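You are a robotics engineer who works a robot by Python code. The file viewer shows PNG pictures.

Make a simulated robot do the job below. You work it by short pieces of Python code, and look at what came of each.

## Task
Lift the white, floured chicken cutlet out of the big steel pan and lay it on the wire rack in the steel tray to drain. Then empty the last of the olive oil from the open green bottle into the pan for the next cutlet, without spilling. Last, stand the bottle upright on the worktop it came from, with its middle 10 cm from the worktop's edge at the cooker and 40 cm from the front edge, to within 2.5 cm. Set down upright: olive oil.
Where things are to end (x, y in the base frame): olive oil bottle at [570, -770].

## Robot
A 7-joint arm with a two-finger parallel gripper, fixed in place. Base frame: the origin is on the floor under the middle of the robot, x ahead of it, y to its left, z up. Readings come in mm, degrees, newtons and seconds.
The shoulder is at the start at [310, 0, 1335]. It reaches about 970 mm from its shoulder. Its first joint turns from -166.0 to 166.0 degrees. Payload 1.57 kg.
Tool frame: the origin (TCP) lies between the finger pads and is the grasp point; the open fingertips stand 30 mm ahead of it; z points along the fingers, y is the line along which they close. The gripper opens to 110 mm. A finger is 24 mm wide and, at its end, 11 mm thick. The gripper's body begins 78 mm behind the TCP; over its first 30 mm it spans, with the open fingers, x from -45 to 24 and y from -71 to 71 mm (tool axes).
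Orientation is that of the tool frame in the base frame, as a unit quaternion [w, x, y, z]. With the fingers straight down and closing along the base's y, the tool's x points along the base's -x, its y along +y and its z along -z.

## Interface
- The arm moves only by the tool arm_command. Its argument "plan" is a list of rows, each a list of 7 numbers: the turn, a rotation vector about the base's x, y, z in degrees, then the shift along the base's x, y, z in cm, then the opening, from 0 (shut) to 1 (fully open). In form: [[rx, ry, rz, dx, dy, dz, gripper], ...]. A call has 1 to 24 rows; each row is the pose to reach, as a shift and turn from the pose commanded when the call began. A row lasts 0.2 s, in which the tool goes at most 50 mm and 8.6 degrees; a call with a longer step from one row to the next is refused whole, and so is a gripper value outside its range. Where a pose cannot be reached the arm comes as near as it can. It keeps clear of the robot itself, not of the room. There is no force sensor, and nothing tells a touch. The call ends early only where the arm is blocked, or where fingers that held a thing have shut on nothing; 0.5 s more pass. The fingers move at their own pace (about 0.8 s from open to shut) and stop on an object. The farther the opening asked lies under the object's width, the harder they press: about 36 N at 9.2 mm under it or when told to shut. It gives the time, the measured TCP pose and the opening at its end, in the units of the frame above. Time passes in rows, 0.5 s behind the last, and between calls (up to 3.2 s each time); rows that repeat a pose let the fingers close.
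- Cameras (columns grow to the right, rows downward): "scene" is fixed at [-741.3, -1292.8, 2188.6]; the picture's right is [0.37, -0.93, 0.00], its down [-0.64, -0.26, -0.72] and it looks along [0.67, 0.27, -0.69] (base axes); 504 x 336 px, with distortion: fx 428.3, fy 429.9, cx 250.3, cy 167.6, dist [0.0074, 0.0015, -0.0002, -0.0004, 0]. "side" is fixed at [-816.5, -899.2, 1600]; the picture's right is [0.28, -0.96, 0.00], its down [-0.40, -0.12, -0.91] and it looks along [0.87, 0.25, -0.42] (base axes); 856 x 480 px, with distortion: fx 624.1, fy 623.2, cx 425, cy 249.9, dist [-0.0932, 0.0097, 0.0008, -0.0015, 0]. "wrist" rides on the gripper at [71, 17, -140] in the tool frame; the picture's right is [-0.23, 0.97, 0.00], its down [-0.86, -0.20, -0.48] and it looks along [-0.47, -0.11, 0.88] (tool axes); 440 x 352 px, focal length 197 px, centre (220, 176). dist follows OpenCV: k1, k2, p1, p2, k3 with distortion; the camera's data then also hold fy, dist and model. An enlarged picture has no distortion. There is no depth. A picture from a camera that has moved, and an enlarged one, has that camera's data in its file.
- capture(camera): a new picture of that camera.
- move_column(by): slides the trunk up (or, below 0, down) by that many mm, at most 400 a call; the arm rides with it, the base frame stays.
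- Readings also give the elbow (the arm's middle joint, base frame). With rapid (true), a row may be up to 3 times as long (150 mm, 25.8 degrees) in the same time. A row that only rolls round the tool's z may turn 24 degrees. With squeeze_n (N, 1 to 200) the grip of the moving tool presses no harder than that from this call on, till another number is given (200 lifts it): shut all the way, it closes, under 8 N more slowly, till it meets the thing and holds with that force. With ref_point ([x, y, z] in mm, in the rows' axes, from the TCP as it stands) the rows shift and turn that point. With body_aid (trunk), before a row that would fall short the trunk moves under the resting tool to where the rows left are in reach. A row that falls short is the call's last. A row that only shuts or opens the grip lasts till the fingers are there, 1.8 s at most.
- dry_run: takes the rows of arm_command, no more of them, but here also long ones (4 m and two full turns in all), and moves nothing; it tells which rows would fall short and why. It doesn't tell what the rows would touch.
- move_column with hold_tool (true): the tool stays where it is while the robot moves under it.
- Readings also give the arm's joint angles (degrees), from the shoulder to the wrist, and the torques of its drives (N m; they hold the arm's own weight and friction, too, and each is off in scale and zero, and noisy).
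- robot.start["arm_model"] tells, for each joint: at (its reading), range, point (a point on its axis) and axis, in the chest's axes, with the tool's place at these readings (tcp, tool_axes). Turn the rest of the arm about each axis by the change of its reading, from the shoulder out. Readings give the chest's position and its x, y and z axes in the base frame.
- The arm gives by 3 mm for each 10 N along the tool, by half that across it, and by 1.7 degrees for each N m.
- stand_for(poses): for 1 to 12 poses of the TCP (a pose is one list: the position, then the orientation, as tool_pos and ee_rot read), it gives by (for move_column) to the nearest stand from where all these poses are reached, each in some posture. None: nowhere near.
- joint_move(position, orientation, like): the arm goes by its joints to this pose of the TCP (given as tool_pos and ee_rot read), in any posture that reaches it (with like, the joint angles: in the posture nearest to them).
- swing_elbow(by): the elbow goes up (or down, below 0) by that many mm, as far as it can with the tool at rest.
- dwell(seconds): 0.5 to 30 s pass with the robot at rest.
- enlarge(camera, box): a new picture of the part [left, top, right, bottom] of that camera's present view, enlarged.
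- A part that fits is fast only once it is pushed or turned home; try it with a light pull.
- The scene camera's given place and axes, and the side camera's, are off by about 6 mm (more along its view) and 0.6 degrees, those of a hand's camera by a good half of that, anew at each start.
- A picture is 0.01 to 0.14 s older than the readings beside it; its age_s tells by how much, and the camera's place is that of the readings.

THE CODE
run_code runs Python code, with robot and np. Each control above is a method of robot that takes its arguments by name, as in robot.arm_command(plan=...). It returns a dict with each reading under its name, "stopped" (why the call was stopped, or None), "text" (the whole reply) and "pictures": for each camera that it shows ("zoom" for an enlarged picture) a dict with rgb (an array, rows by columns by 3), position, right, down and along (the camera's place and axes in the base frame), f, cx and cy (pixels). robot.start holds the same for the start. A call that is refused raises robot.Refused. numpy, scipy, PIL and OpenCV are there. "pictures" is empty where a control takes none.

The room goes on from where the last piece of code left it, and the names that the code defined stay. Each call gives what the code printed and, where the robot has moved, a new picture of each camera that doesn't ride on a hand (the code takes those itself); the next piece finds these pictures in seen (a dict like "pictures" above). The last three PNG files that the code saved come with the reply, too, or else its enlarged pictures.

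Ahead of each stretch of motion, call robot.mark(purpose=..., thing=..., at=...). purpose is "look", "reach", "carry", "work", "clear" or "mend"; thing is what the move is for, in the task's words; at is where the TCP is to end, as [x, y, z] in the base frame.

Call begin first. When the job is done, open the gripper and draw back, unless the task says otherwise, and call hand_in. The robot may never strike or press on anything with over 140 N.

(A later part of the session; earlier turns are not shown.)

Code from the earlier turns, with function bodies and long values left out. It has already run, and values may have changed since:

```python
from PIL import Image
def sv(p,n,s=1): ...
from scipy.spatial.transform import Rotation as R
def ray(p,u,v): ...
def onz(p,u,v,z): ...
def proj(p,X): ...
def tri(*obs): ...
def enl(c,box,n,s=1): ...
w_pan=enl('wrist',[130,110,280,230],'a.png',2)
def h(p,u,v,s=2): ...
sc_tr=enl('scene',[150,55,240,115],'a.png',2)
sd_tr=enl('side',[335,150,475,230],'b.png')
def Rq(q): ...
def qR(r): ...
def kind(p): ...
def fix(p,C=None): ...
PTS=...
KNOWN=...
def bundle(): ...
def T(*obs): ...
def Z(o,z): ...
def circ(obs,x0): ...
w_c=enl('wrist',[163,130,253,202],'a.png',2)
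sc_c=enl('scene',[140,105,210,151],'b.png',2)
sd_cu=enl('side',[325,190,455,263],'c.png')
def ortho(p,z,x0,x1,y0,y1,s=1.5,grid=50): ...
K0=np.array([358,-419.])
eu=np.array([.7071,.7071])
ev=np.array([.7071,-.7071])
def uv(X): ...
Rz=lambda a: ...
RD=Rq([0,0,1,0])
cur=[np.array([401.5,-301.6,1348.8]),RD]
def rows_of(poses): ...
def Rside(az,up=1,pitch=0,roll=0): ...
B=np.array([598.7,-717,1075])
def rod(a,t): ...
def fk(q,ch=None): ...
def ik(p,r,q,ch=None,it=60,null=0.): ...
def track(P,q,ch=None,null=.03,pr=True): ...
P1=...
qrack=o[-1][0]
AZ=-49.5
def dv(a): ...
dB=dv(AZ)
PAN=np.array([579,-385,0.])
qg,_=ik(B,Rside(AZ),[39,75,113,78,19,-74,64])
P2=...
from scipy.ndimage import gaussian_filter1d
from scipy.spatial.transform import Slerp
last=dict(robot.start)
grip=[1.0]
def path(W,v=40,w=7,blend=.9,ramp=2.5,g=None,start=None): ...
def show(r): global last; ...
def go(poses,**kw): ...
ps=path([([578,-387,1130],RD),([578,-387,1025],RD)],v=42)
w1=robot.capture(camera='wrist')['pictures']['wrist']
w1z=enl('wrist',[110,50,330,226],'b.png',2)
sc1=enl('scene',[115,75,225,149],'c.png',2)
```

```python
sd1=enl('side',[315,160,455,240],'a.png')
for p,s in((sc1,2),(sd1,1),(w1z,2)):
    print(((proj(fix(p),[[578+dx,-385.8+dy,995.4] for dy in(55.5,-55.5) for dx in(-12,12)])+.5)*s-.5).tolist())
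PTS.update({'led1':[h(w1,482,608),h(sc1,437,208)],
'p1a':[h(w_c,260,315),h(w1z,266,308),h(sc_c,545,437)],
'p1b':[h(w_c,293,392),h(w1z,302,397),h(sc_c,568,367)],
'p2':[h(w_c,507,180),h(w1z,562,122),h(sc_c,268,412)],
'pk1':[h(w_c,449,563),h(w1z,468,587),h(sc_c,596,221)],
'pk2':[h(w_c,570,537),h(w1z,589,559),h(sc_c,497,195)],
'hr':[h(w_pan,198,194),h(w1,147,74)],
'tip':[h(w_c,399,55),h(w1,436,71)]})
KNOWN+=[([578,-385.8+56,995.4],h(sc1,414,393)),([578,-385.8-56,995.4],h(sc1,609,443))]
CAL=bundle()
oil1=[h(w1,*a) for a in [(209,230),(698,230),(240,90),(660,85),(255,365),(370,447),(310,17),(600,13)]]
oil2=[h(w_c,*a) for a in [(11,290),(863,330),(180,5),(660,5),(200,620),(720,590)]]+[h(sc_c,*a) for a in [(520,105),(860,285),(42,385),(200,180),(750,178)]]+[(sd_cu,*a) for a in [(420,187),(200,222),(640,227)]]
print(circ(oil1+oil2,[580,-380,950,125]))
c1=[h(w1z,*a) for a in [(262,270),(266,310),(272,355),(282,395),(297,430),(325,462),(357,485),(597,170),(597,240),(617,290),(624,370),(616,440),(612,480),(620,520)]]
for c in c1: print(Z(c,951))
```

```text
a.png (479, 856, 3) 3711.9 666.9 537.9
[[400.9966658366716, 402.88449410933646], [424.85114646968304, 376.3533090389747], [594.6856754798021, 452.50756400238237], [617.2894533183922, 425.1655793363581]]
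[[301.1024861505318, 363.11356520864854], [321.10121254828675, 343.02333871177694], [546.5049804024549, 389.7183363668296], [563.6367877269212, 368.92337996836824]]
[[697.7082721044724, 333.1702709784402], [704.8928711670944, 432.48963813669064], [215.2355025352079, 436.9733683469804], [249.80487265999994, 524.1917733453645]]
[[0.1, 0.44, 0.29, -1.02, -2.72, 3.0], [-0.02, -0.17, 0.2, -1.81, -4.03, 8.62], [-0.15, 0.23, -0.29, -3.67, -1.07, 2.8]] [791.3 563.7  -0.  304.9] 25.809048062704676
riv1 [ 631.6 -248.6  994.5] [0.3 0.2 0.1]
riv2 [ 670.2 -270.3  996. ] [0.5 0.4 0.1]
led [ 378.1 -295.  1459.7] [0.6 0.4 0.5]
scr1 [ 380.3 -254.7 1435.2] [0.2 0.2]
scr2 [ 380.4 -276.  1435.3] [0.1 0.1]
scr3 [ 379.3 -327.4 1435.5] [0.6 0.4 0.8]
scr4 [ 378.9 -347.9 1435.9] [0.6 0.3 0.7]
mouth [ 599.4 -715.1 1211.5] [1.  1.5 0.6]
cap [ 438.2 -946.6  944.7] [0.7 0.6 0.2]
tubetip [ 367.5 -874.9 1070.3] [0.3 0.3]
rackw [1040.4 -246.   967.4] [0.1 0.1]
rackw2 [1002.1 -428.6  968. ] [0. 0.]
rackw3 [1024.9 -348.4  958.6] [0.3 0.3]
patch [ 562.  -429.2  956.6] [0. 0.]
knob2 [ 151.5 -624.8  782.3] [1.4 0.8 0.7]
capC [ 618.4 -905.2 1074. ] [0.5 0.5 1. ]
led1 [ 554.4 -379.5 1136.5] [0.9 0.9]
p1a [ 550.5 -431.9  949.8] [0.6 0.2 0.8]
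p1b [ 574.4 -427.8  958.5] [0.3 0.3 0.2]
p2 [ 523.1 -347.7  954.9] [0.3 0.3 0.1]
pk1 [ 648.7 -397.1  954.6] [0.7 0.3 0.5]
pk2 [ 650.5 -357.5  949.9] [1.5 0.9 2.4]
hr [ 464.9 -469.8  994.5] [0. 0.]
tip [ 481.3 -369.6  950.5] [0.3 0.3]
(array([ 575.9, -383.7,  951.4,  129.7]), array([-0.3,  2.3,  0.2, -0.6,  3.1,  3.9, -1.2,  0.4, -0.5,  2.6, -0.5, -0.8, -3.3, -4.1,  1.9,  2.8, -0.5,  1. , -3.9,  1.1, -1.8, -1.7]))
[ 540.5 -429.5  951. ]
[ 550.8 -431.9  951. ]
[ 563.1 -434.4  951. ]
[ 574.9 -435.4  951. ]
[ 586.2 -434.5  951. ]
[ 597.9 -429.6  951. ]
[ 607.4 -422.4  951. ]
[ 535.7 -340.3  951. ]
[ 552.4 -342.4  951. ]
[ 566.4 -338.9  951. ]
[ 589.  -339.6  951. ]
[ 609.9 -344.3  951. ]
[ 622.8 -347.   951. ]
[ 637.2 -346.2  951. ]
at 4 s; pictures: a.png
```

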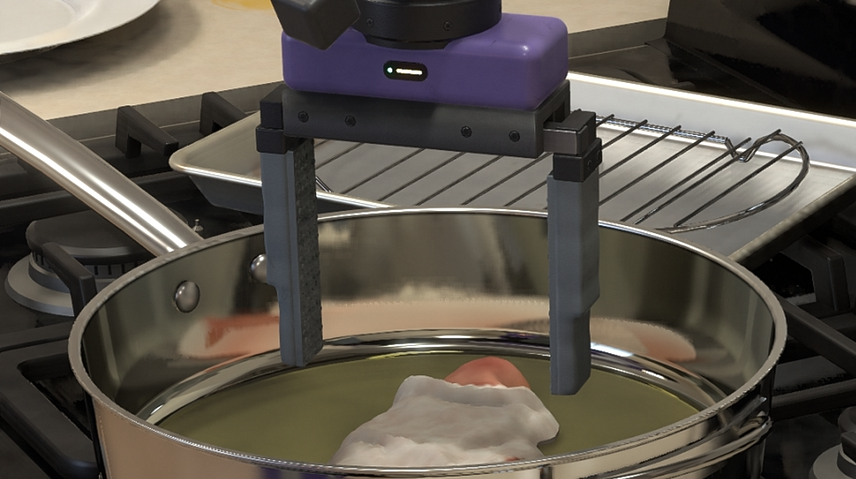

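```python
ps=path([([578,-387.7,977],RD)],v=20,ramp=2)
ps+=[(ps[-1][0],RD,1),(ps[-1][0],RD,0)]
go(ps,squeeze_n=14)
w2z=enl('wrist',[110,50,330,226],'b.png',2)
sc2=enl('scene',[125,90,215,150],'c.png',2)
```

```text
{'stopped': None, 'clock': 8.1, 'tool_pos': [577.7, -386.6, 979.0], 'ee_rot': [-0.001, 0.0, 1.0, 0.0], 'finger_gap': 56.0, 'joint angles': [4.3, 80.5, 99.6, 108.6, 102.1, 84.0, 65.5], 'joint torques': [-0.34, 19.1, -8.21, 0.22, -0.1, 0.26, -0.31], 'elbow': [679.3, -65.3, 1266.2], 'chest position': [310.2, -0.0, 1334.6]}
b.png (352, 440, 3) 393.3 220.0 252.0
c.png (332, 504, 3) 2379.3 697.4 428.9
at 8 s; pictures: scene, side, b.png, c.png
```

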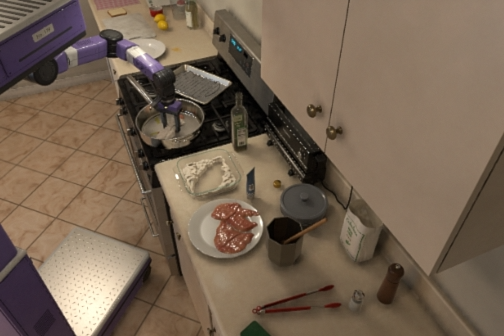

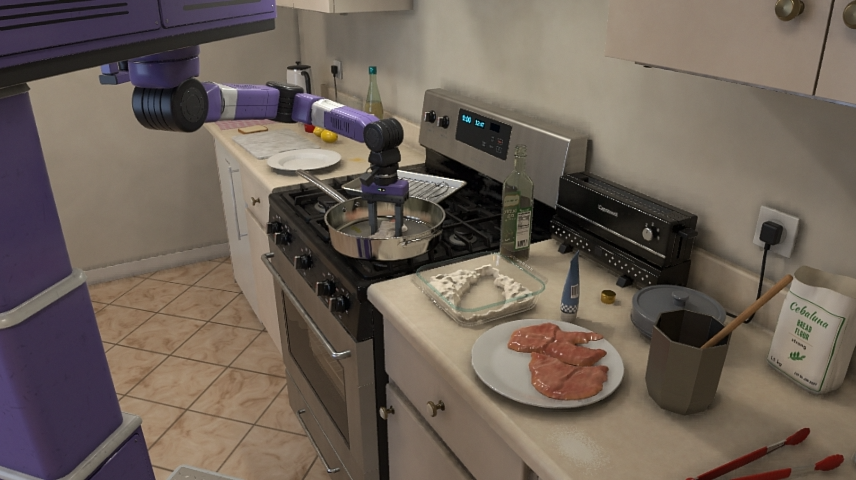

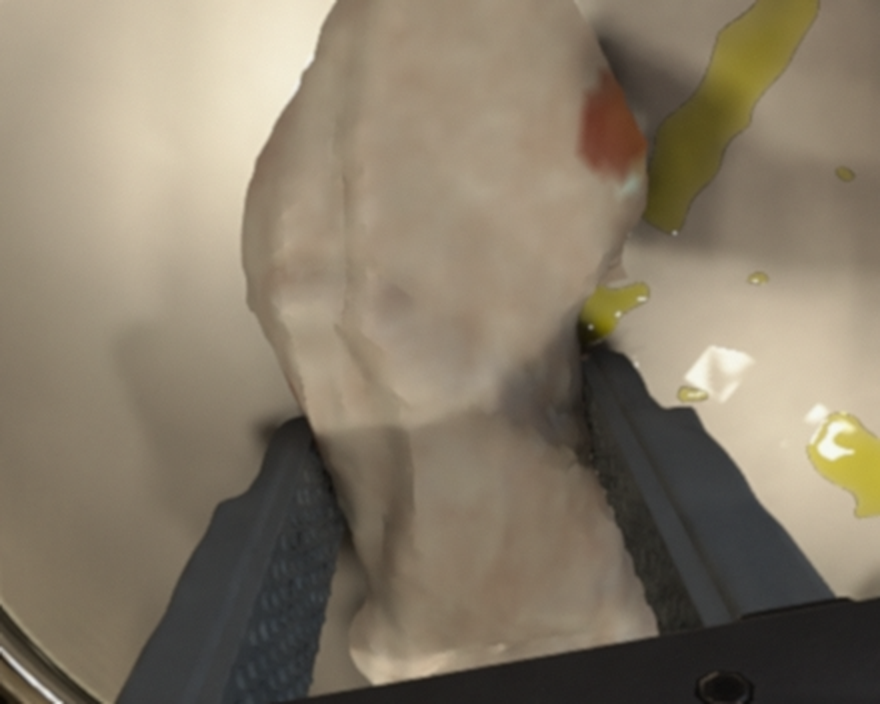

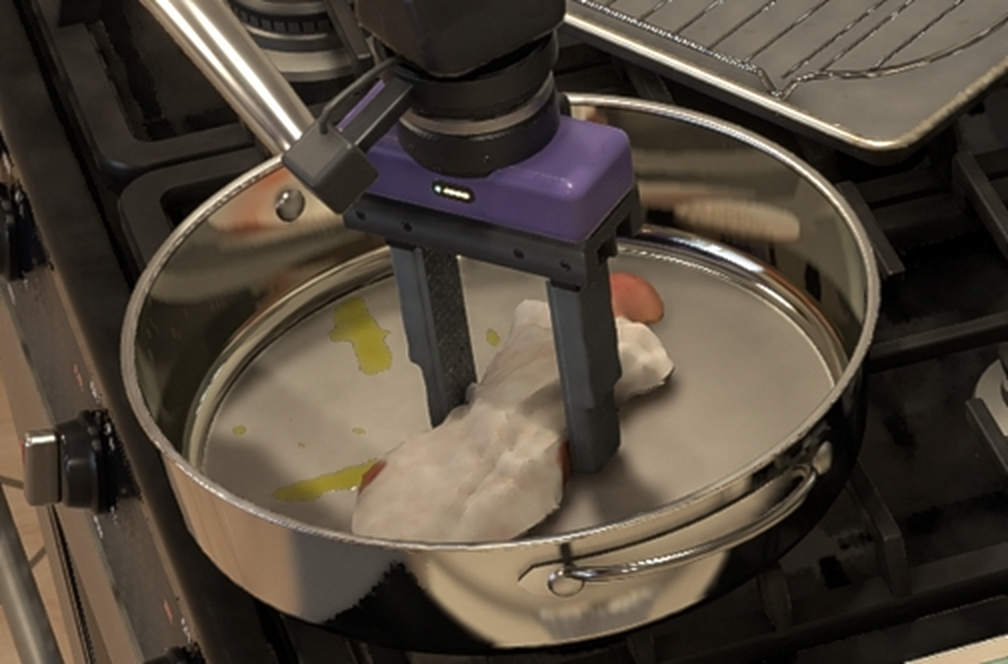

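```python
robot.mark(purpose='carry',thing='floured chicken cutlet',at=[938,-320,995])
ps=path([([578,-387.7,1120],RD)],v=24,ramp=3)
go(ps)
w3=robot.capture(camera='wrist')['pictures']['wrist']; sv(w3,'a.png',2)
sd3=enl('side',[290,130,500,270],'b.png')
sc3=enl('scene',[110,65,240,152],'c.png',2)
```

```text
{'stopped': None, 'clock': 10.6, 'tool_pos': [578.3, -388.0, 1122.6], 'ee_rot': [-0.002, 0.0, 1.0, -0.001], 'finger_gap': 42.5, 'joint angles': [4.1, 91.5, 86.1, 111.1, 87.1, 92.8, 64.4], 'joint torques': [-0.08, 20.13, -10.61, -1.11, 0.18, 0.0, -0.33], 'elbow': [688.7, -65.8, 1345.8], 'chest position': [311.5, -0.5, 1332.1]}
b.png (479, 856, 3) 2117.7 530.7 410.5
c.png (332, 504, 3) 1639.1 539.7 390.9
at 11 s; pictures: scene, side, a.png, b.png, c.png
```

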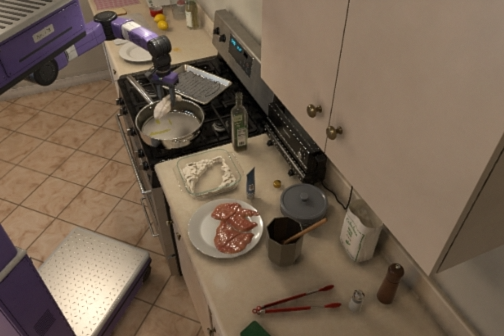

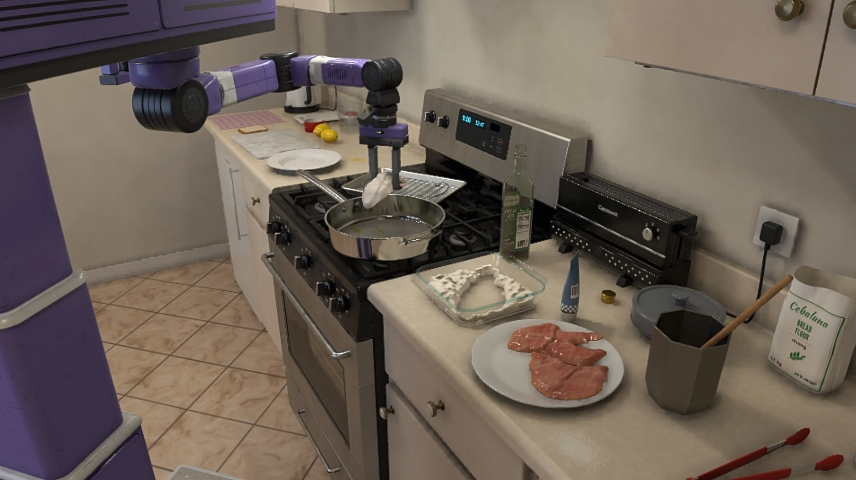

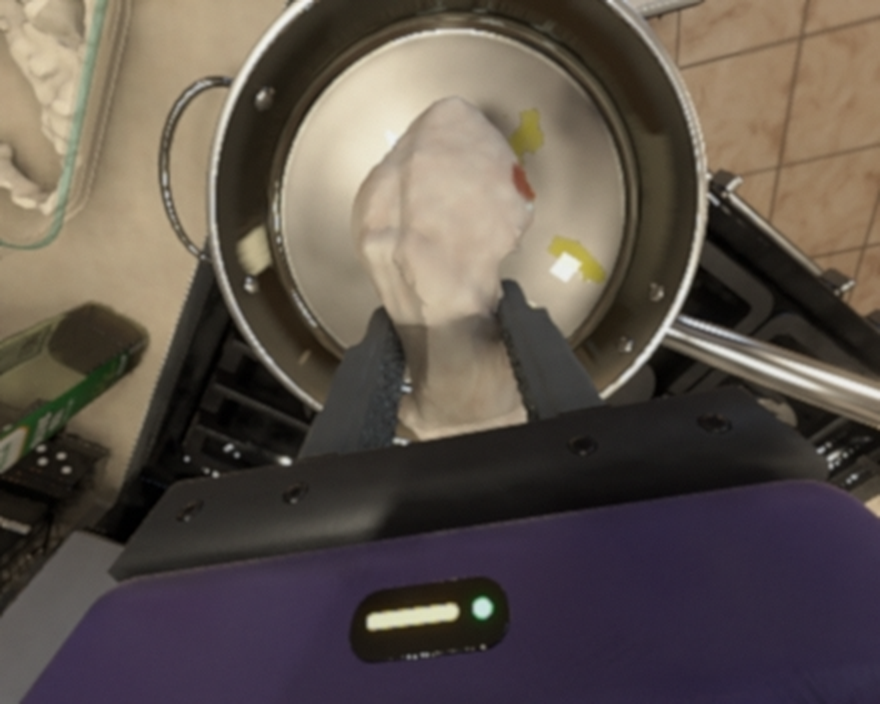

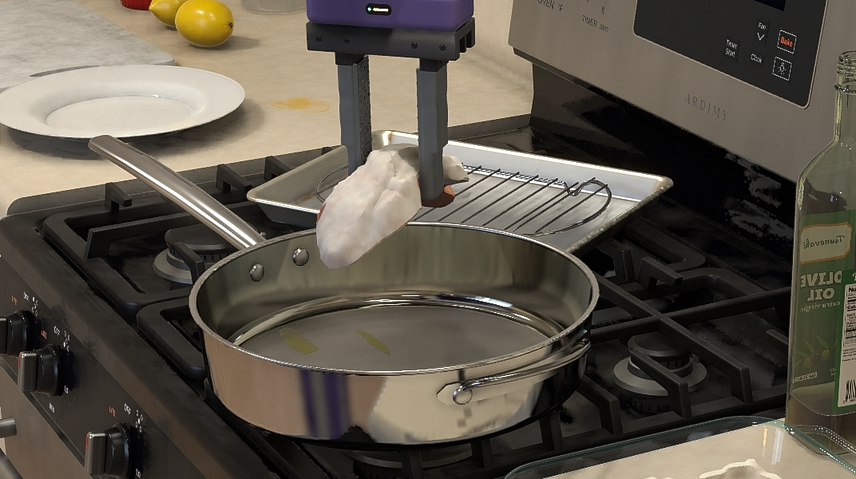

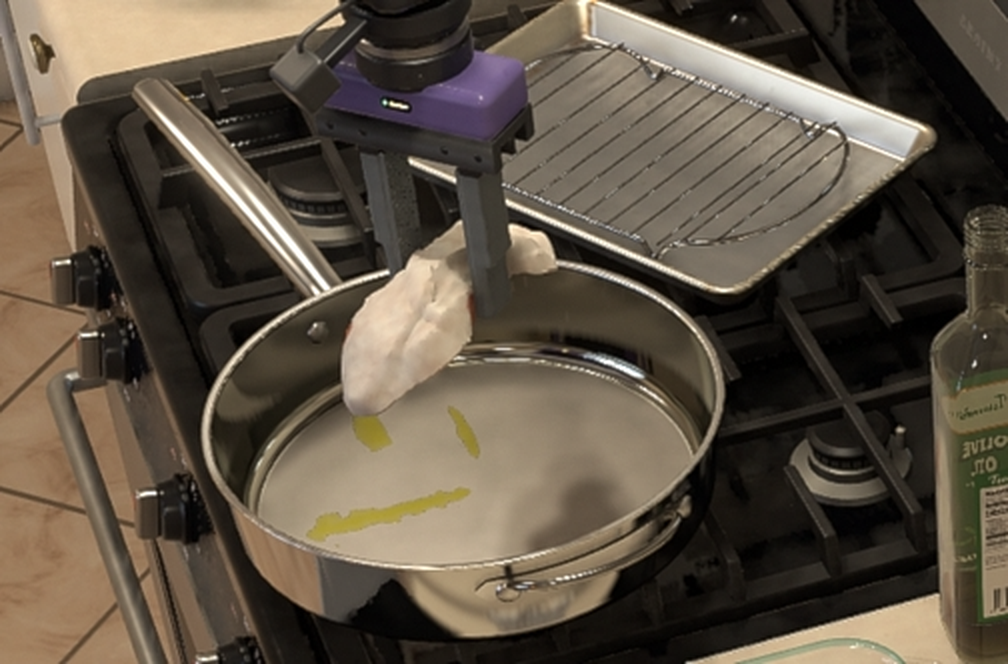

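```python
print('front tip',T(h(w3,455,97),h(sc3,365,412),(sd3,335,267)))
for z in(1030,1045,1060,1075): print('pink',Z((sd3,440,207),z))
for a,b in [((455,176),(356,141)),((528,211),(427,164)),((563,224),(460,170)),((598,237),(493,176)),((666,262),(560,186)),((700,275),(594,192)),((764,290),(660,190)),((216,308),(172,214))]: print(T(h(sc_tr,*a),(sd_tr,*b)))
C4=np.array([Z(h(sc_tr,*a),968) for a in [(80,308),(393,105),(909,305),(610,537)]]); print(C4.mean(0))
Image.fromarray(ortho(sc_tr,962,770,1110,-520,-120,2)).save('a.png')
```

```text
front tip (array([ 495. , -369.5, 1062.3]), array([4.1, 3.4, 0.8]))
pink [ 721.2 -372.3 1030. ]
pink [ 681. -386. 1045.]
pink [ 640.7 -399.8 1060. ]
pink [ 600.5 -413.5 1075. ]
(array([1039.6, -246.1,  967.6]), array([0.1, 0.1]))
(array([1034.4, -288.2,  960. ]), array([0.7, 0.7]))
(array([1031.5, -308.2,  959.2]), array([0.4, 0.4]))
(array([1028.6, -328. ,  958.3]), array([0.2, 0.2]))
(array([1019.3, -368.6,  959.2]), array([0., 0.]))
(array([1014.9, -388.7,  959.1]), array([0.2, 0.2]))
(array([1001.4, -428.7,  968.1]), array([0., 0.]))
(array([ 890.6, -197.3,  970. ]), array([0.7, 0.7]))
[ 941.6 -317.5  968. ]
at 11 s; pictures: a.png
```

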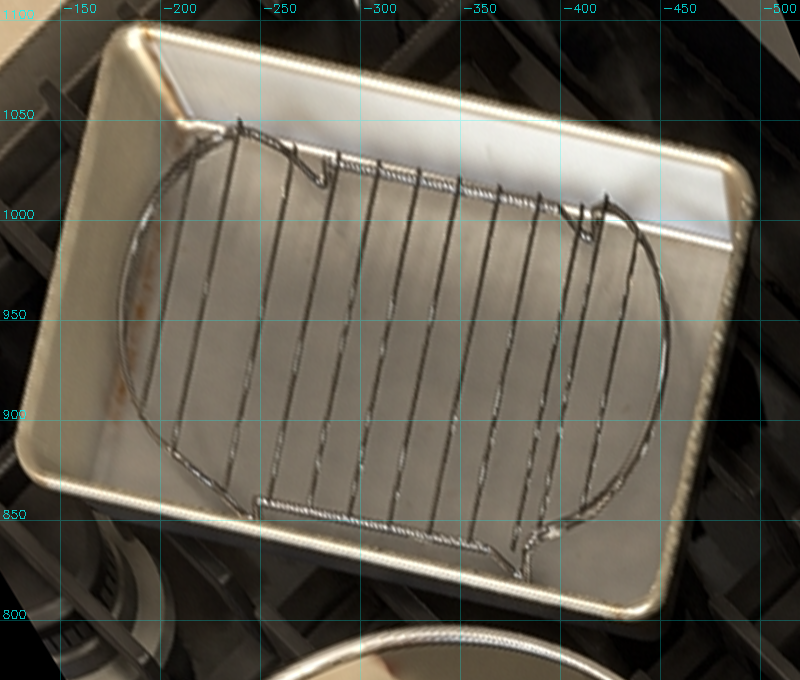

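```python
RR=Rz(77)*RD
ps=path([([750,-360,1130],Rz(38)*RD),([935,-322,1100],RR),([935,-322,1040],RR,25),([935,-322,995],RR,14)],v=34,w=7,ramp=2.5)
print(len(ps),robot.dry_run(plan=rows_of(ps))['text'])
robot.mark(purpose='carry',thing='floured chicken cutlet',at=[935,-322,995])
go(ps)
w4=robot.capture(camera='wrist')['pictures']['wrist']; sv(w4,'a.png',2)
sd4=enl('side',[335,140,475,220],'b.png')
sc4=enl('scene',[150,52,240,112],'c.png',2)
```

```text
19 every row is in reach
{'stopped': None, 'clock': 14.9, 'tool_pos': [933.7, -321.7, 996.9], 'ee_rot': [0.003, -0.621, 0.784, 0.0], 'finger_gap': 36.5, 'joint angles': [9.4, 83.1, 92.5, 37.9, 92.6, 82.9, 55.6], 'joint torques': [-0.75, 27.64, -6.35, -0.72, 0.19, 0.03, -0.37], 'elbow': [678.4, -97.2, 1283.4], 'chest position': [311.9, -0.7, 1330.6]}
b.png (479, 856, 3) 3707.8 547.0 656.8
c.png (332, 504, 3) 2376.1 558.4 638.5
at 15 s; pictures: scene, side, a.png, b.png, c.png
```

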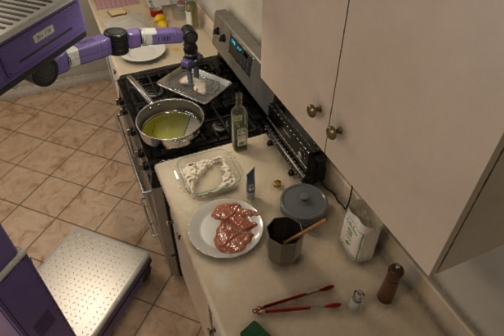

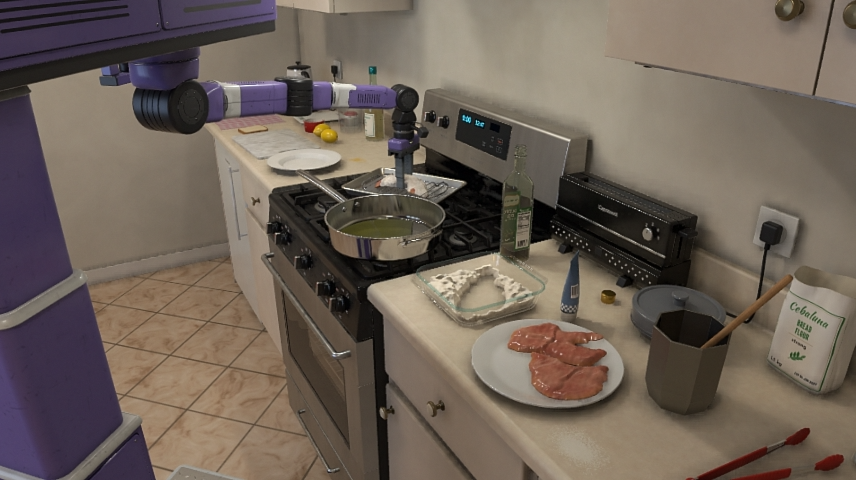

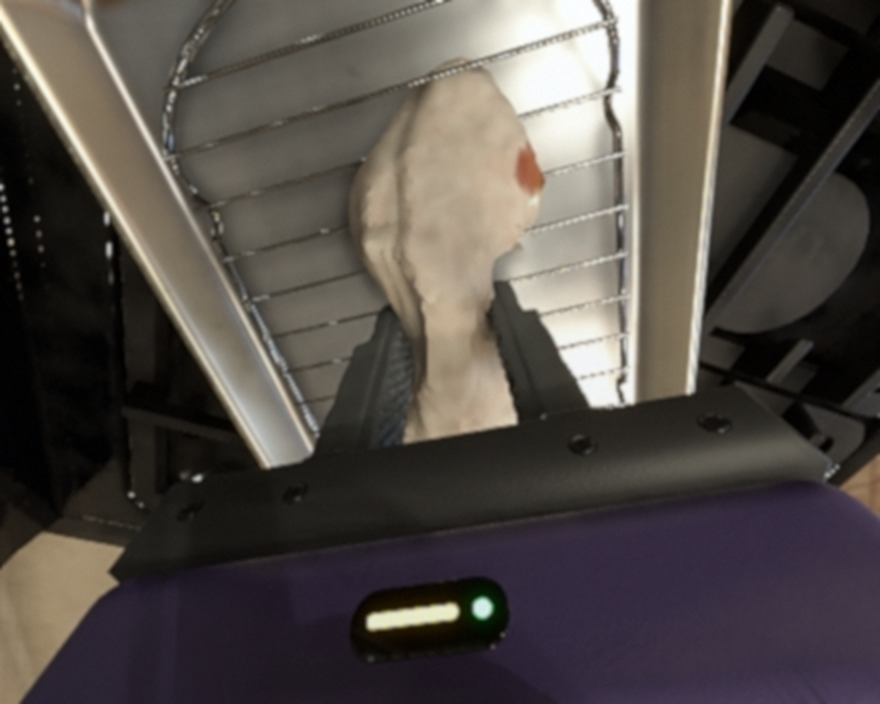

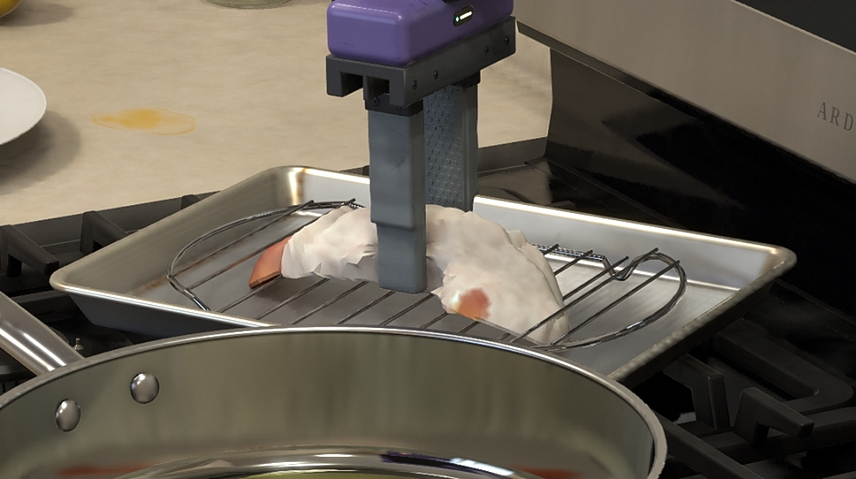

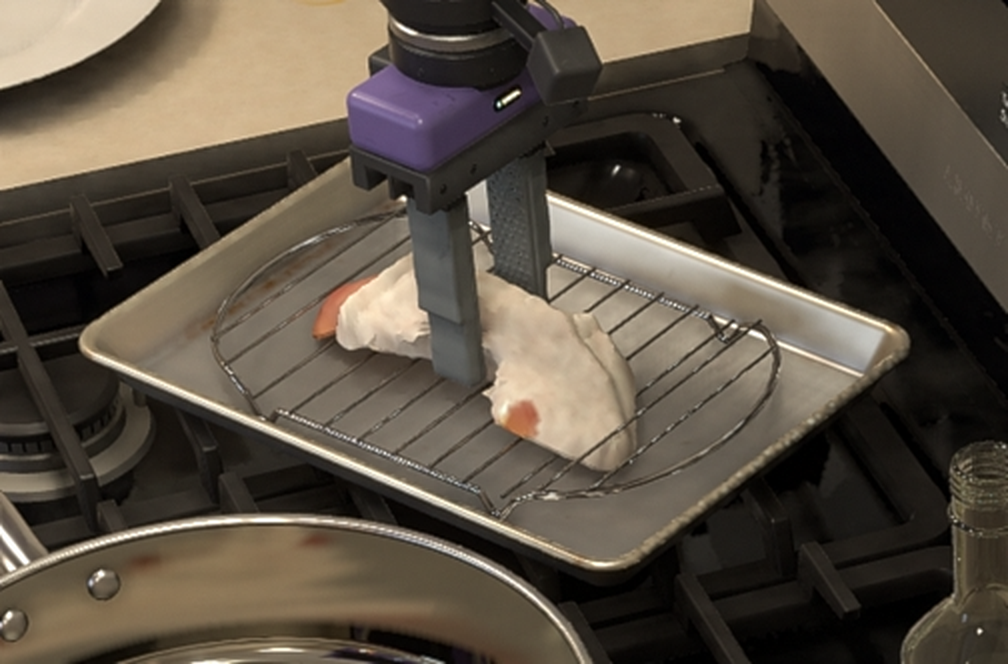

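```python
print('tip A',T(h(w4,457,61),h(sc4,612,468)))
print('tip B',T(h(sc4,314,336),(sd4,250,286)))
print('wire end',T(h(sc4,760,321),(sd4,657,250)))
w4z=enl('wrist',[160,10,300,122],'a.png',2)
sd4z=enl('side',[355,160,455,216],'b.png')
sc4z=enl('scene',[168,66,228,106],'c.png',2)
```

```text
tip A (array([ 888.6, -405.3,  952.1]), array([2.2, 2.2]))
tip B (array([ 938. , -221.2,  950. ]), array([0.1, 0.1]))
wire end (array([1002.8, -426.5,  967.7]), array([0.4, 0.4]))
a.png (352, 440, 3) 618.0 188.6 521.7
b.png (479, 856, 3) 5309.6 598.5 768.0
c.png (332, 504, 3) 3566.6 686.8 842.5
at 15 s; pictures: a.png, b.png, c.png
```

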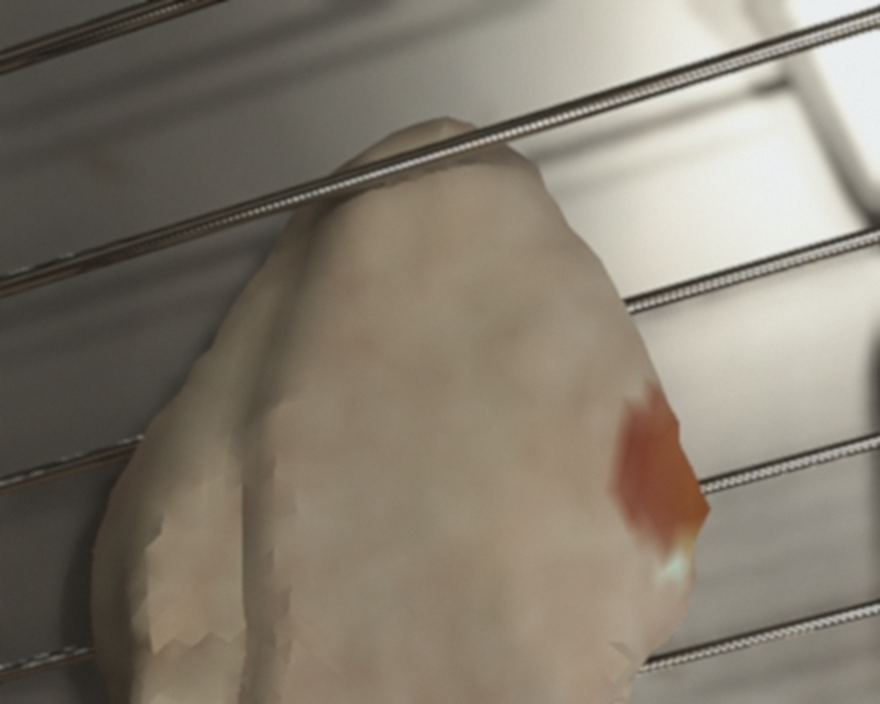

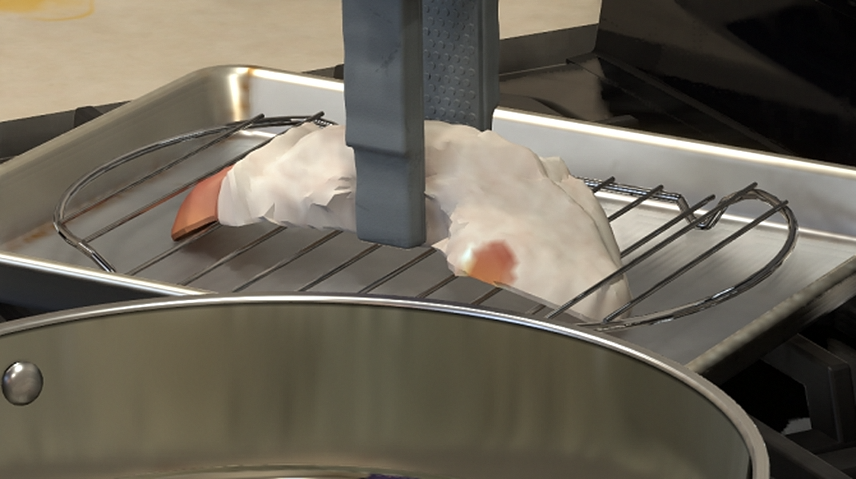

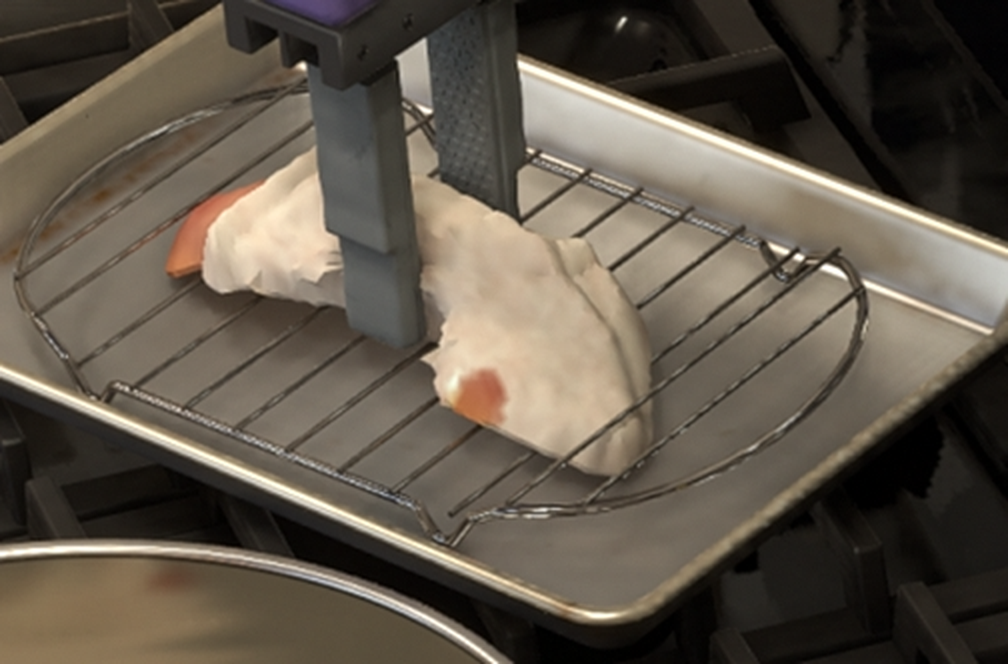

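```python
es=dv(79); nn=dv(169); piv=np.array([935,-322,960.])+75*es; Pr=np.array([935,-322,995.])
def tl(a,s,dz=0):
    r=R.from_rotvec(np.radians(a)*nn); return (piv+r.apply(Pr-piv)+s*es+[0,0,dz],r*RR)
ps=path([tl(10,0,2),tl(20,-2,3),tl(20,-15,0)],v=12,w=4.5,blend=.6,ramp=1.5)
print(len(ps),robot.dry_run(plan=rows_of(ps))['text'])
robot.mark(purpose='mend',thing='floured chicken cutlet',at=tl(0,-15)[0].round().tolist())
go(ps)
w5=robot.capture(camera='wrist')['pictures']['wrist']; sv(w5,'a.png',2)
sd5=enl('side',[355,160,455,216],'b.png')
sc5=enl('scene',[168,66,228,106],'c.png',2)
```

```text
7 every row is in reach
{'stopped': None, 'clock': 17.2, 'tool_pos': [934.5, -319.6, 1018.1], 'ee_rot': [-0.133, -0.613, 0.77, -0.114], 'finger_gap': 35.6, 'joint angles': [-2.6, 79.7, 83.8, 48.9, 85.0, 76.5, 59.3], 'joint torques': [1.15, 28.28, -8.75, 1.55, -0.68, -0.49, -0.46], 'elbow': [690.6, -22.6, 1266.9], 'chest position': [311.9, -0.4, 1330.5]}
b.png (479, 856, 3) 5309.6 598.5 768.0
c.png (332, 504, 3) 3566.6 686.8 842.5
at 17 s; pictures: scene, side, a.png, b.png, c.png
```

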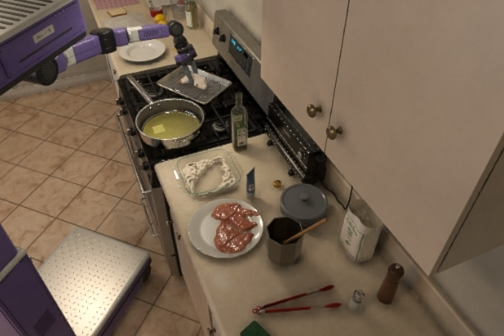

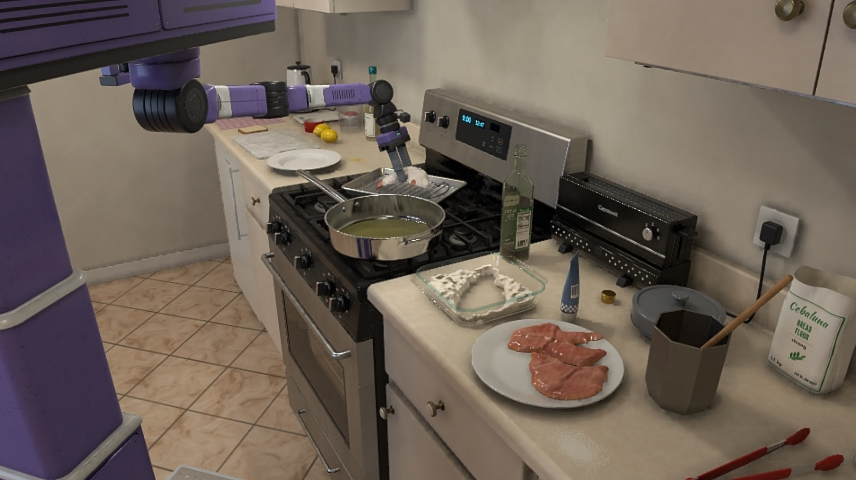

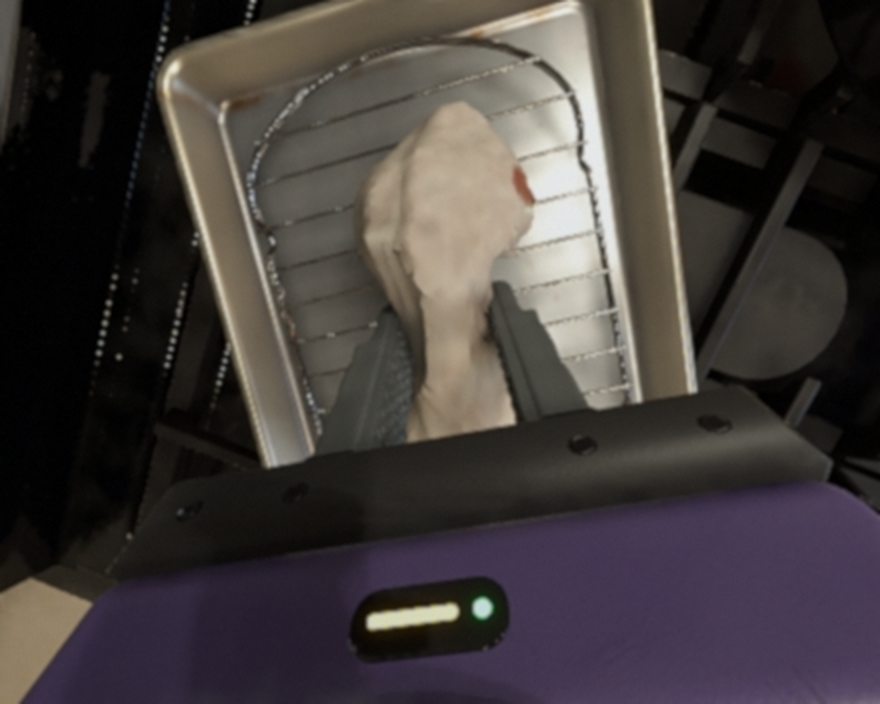

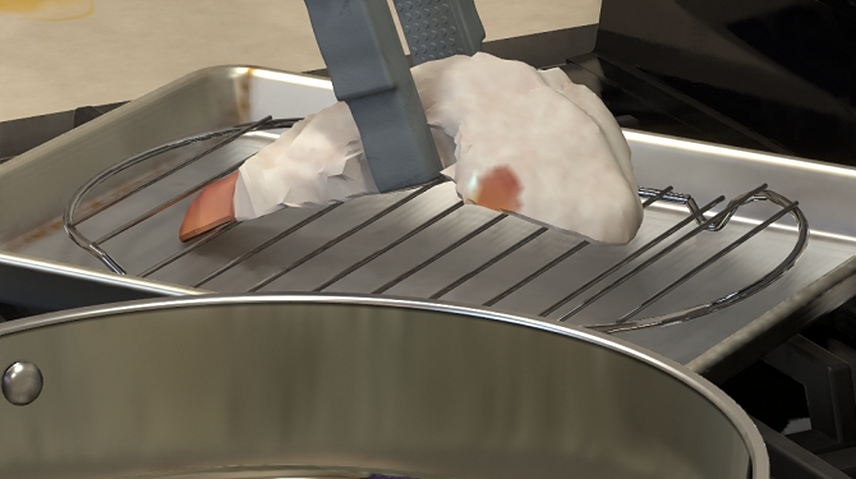

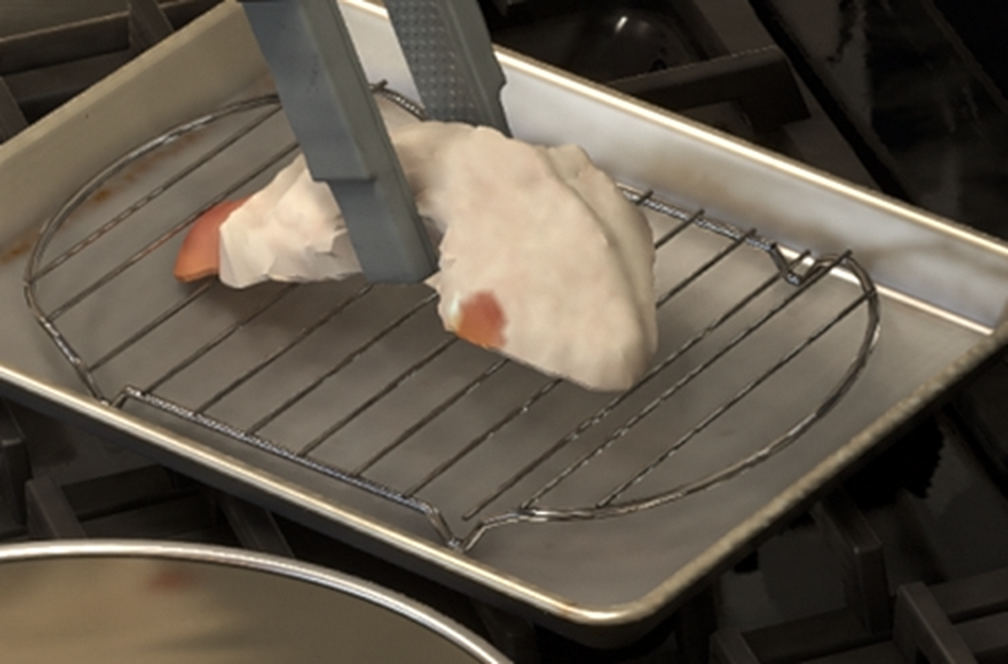

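```python
def S(t): X=t[0]; return 's %.1f lat %.1f z %.1f'%((X-Pr)@es,(X-Pr)@nn,X[2]),t[1]
print('tip A',S(T(h(w5,457,101),h(sc5,628,388),(sd5,624,243))))
print('tip B',S(T(h(sc5,177,277),(sd5,181,239))), 'before',S(T(h(sc4z,168,273),(sd4z,173,238))))
print('wire -',S(T(h(sc5,849,252),(sd5,766,185))))
print('wire -69',S(T(h(sc5,809,252),(sd5,723,197))))
print('wire +',S(T(h(sc5,386,82),(sd5,271,117))))
for a,z in[((430,92),969),((540,104),968),((340,155),968),((550,153),959)]: print(S((Z(h(w5,*a),z),0)))
for a,z in[((150,245),968),((150,323),959),((210,350),959),((600,440),968)]: print(S((Z(h(sc5,*a),z),0)))
```

```text
tip A ('s -95.8 lat 28.3 z 982.8', array([3.2, 1.2, 2. ]))
tip B ('s 95.8 lat 16.7 z 949.9', array([0.2, 0.2])) before ('s 99.8 lat 16.2 z 949.6', array([0., 0.]))
wire - ('s -93.8 lat -86.5 z 968.4', array([0.3, 0.3]))
wire -69 ('s -73.9 lat -91.6 z 959.0', array([0.1, 0.1]))
wire + ('s 127.4 lat -117.7 z 948.1', array([9.2, 9.2]))
('s -111.8 lat 15.8 z 969.0', 0)
('s -93.0 lat 64.4 z 968.0', 0)
('s -96.9 lat -34.3 z 968.0', 0)
('s -73.1 lat 66.7 z 959.0', 0)
('s 94.4 lat 28.2 z 968.0', 0)
('s 75.7 lat 52.5 z 959.0', 0)
('s 50.3 lat 54.2 z 959.0', 0)
('s -90.5 lat 39.1 z 968.0', 0)
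at 17 s; pictures: none, as the robot has not moved
```

```python
ps=path([tl(19,-28,3),tl(12,-28,0),tl(0,-22,-1)],v=12,w=4.5,blend=.5,ramp=1.5)
robot.mark(purpose='carry',thing='floured chicken cutlet',at=tl(0,-22,-1)[0].round().tolist())
go(ps)
w5=robot.capture(camera='wrist')['pictures']['wrist']; sv(w5,'a.png',2)
sd5=enl('side',[355,160,455,216],'b.png')
sc5=enl('scene',[168,66,228,106],'c.png',2)
```

```text
{'stopped': None, 'clock': 19.0, 'tool_pos': [929.5, -343.3, 995.4], 'ee_rot': [-0.001, -0.623, 0.782, 0.0], 'finger_gap': 34.8, 'joint angles': [13.7, 83.0, 92.3, 32.4, 91.7, 82.6, 56.7], 'joint torques': [-0.47, 29.18, -6.23, -0.22, 0.08, 0.04, -0.39], 'elbow': [669.4, -125.2, 1284.4], 'chest position': [311.9, -0.7, 1330.6]}
b.png (479, 856, 3) 5309.6 598.5 768.0
c.png (332, 504, 3) 3566.6 686.8 842.5
at 19 s; pictures: scene, side, a.png, b.png, c.png
```

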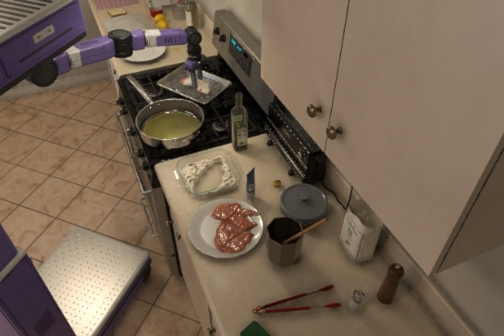

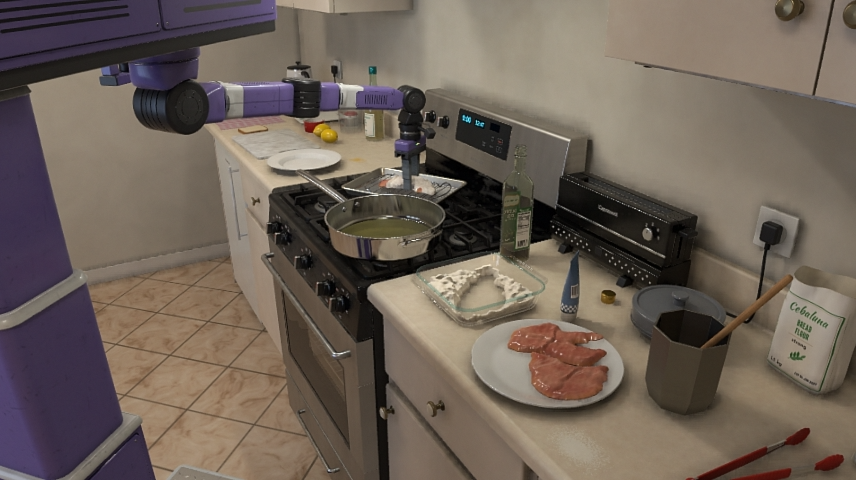

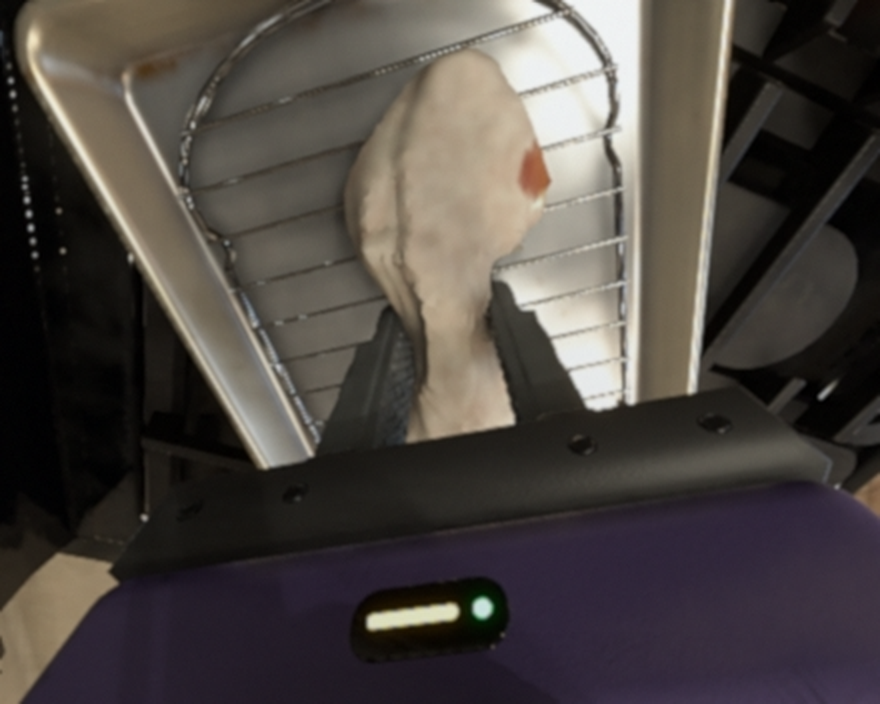

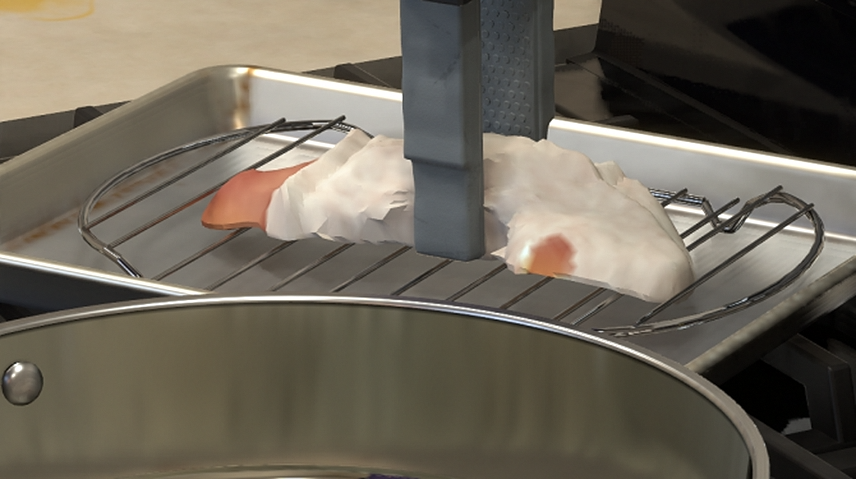

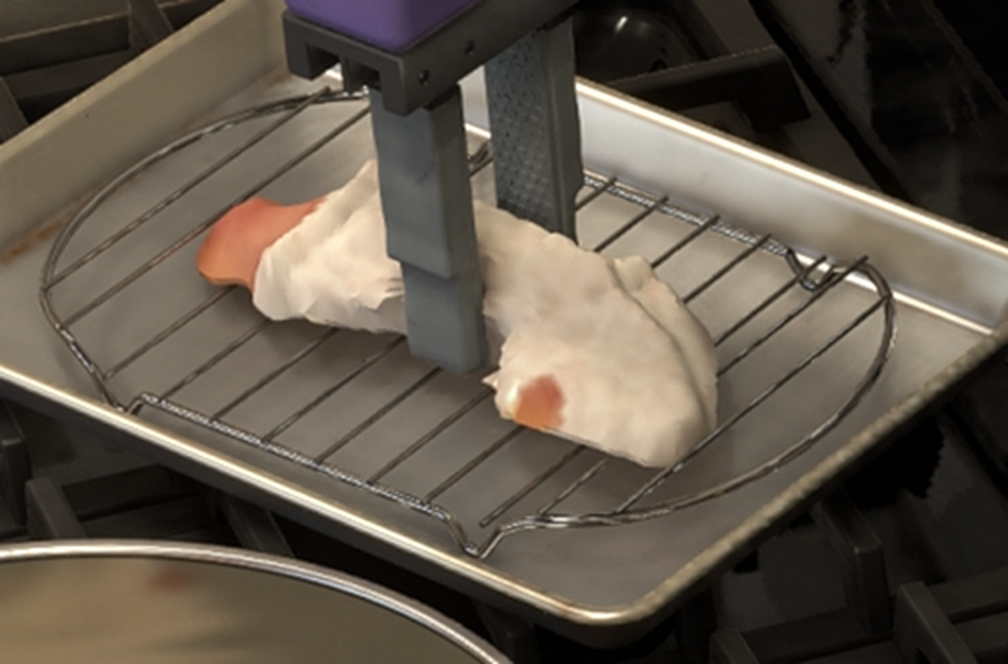

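```python
th=np.linspace(0,2*np.pi,60)
OB={'rim':np.c_[579+153*np.cos(th),-384+153*np.sin(th),np.full(60,1013)],
'handle':np.linspace([660,-250,1010],[792,-34,1040],25),
'loop':np.array([np.r_[(PAN+r*dv(a))[:2],1005] for a,r in[(-140,160),(-132,180),(-121,190),(-110,180),(-102,160)]]),
'bottle':np.array([[599+r*np.cos(a),-716+r*np.sin(a),z] for a in th[::6] for z,r in[(950,40),(1000,40),(1050,40),(1100,40),(1130,40),(1170,16),(1212,16)]]),
'dish':np.array([np.r_[K0+u*eu+v*ev,978] for u in np.linspace(-270,-40,8) for v in np.linspace(60,320,8)]),
'top':np.array([np.r_[K0+u*eu+v*ev,945 if u>0 else 924] for u in np.linspace(-500,800,40) for v in np.linspace(-30,500,15)]),
'tube':np.array([[367,-875,1072]]),
'toaster':np.array([np.r_[K0+u*eu+v*ev,z] for u in np.linspace(-400,-10,12) for v,z in[(528,1108),(520,1030),(505,980)]])}
def clear(q,ch=None,skip=()):
    t,M,ps,ax=fk(q,ch)
    sp=[('upper',np.linspace(ps[1],ps[3],12),52),('fore',np.linspace(ps[3],ps[5],12),48),('hand',np.linspace(ps[5],t-130*M[:,2],5),42),
        ('body',np.array([t+M@[-10,y,-100] for y in(-55,0,55)]),38),('cam',(t+M@[71,17,-145])[None],28),('fing',np.array([t+M@[0,y,z] for y in(-62,62) for z in(-60,-20,20)]),14)]
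    return min((np.linalg.norm(P[:,None]-O[None],axis=2).min()-r,n,k) for n,P,r in sp for k,O in OB.items() if k not in skip)
def sim(poses,q,ch=None,skip=(),every=1,null=.01):
    for i,(p,r,*_) in enumerate(poses):
        q0=q; q,e=track([(p,r)],q,ch,null,False)[-1]; c=clear(q,ch,skip)
        if i%every==0 or i==len(poses)-1 or e>1e-3: print(i,np.round(p),q.round(),'dq %.0f'%abs(q-q0).max(),'E!' if e>1e-3 else '','elb',fk(q,ch)[2][3].round(),'clr %.0f %s %s'%c)
    return q
B=np.array([599.2,-715.6,1082]); 
def W_to(p): return [([928,-344,1060],RR,25),([800,-390,1130],Rside(-112,1,62)),([620,-490,1150],Rside(-118,1,28)),([540,-580,1125],Rside(-88,1,p+4)),(B-105*dB+[0,0,105*np.tan(np.radians(p))],Rside(AZ,1,p))]
qn=np.array(last['joint angles'])
ps=path(W_to(8),v=42,w=7.5)
qpre=sim(ps,qn)
print(robot.dry_run(plan=rows_of(ps[1::2]+[ps[-1]]))['text'])
```

```text
0 [ 931. -344.  999.] [15. 83. 92. 29. 92. 83. 58.] dq 3  elb [ 665. -135. 1286.] clr 23 fing top
1 [ 930. -344. 1014.] [14. 84. 92. 32. 91. 84. 57.] dq 2  elb [ 668. -129. 1294.] clr 37 fing top
2 [ 926. -345. 1038.] [12. 86. 91. 36. 91. 85. 55.] dq 4  elb [ 674. -117. 1306.] clr 61 fing top
3 [ 915. -349. 1060.] [ 9. 87. 90. 44. 89. 86. 52.] dq 8  elb [ 681.  -94. 1316.] clr 81 fing top
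4 [ 891. -357. 1079.] [ 3. 87. 88. 54. 87. 85. 48.] dq 11  elb [ 688.  -60. 1319.] clr 98 fing rim
5 [ 861. -368. 1097.] [-1. 86. 85. 64. 85. 83. 46.] dq 10  elb [ 691.  -28. 1315.] clr 81 fing rim
6 [ 828. -380. 1113.] [-5. 85. 82. 73. 82. 81. 44.] dq 8  elb [ 692.   -2. 1306.] clr 76 fing rim
7 [ 795. -395. 1126.] [-8. 82. 79. 80. 80. 78. 42.] dq 7  elb [ 690.   15. 1291.] clr 82 fing rim
8 [ 760. -412. 1134.] [-9. 79. 77. 85. 79. 74. 40.] dq 6  elb [ 687.   26. 1272.] clr 96 fing rim
9 [ 725. -432. 1138.] [-10.  76.  76.  91.  78.  70.  39.] dq 5  elb [ 682.   30. 1249.] clr 112 fing rim
10 [ 689. -452. 1142.] [-10.  72.  76.  95.  78.  66.  38.] dq 4  elb [ 675.   31. 1223.] clr 108 fing rim
11 [ 654. -472. 1146.] [-10.  67.  75.  99.  79.  61.  37.] dq 5  elb [ 666.   28. 1197.] clr 110 fing rim
12 [ 625. -491. 1146.] [-10.  63.  76. 103.  83.  55.  35.] dq 6  elb [ 656.   25. 1173.] clr 113 fing rim
13 [ 602. -511. 1144.] [-10.  60.  79. 108.  91.  47.  27.] dq 8  elb [ 646.   23. 1153.] clr 110 fing rim
14 [ 584. -531. 1139.] [-10.  57.  81. 112. 106.  41.  14.] dq 15  elb [ 635.   18. 1133.] clr 103 fing bottle
15 [ 567. -550. 1133.] [ -8.  51.  81. 115. 125.  40.   1.] dq 19  elb [ 611.    3. 1098.] clr 87 fing bottle
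16 [ 552. -568. 1128.] [ -4.  42.  79. 117. 142.  42.  -8.] dq 18  elb [ 571.  -19. 1055.] clr 74 fore rim
17 [ 542. -583. 1123.] [  1.  33.  75. 118. 158.  45. -14.] dq 15  elb [ 527.  -42. 1022.] clr 49 fore rim
18 [ 538. -595. 1117.] [ 16.  21.  58. 118. 164.  49.  -9.] dq 17 E! elb [450. -74. 986.] clr 31 fore rim
19 [ 536. -606. 1112.] [ 51.  13.  21. 118. 164.  50.  -5.] dq 37 E! elb [ 376. -103.  972.] clr 35 fore rim
20 [ 534. -617. 1106.] [102.  15. -33. 117. 164.  49.  -0.] dq 53 E! elb [ 303. -132.  975.] clr 56 fore rim
21 [ 532. -627. 1101.] [ 134.   66. -103.  109.  164.   34.   83.] dq 84  elb [  95. -274. 1174.] clr 56 body rim
22 [ 531. -634. 1098.] [ 135.   67. -103.  106.  163.   26.   85.] dq 8  elb [  91. -273. 1178.] clr 51 body rim
23 [ 531. -636. 1097.] [ 135.   67. -103.  105.  162.   23.   85.] dq 3  elb [  90. -273. 1180.] clr 50 body rim
every row is in reach
at 19 s; pictures: scene, side
```

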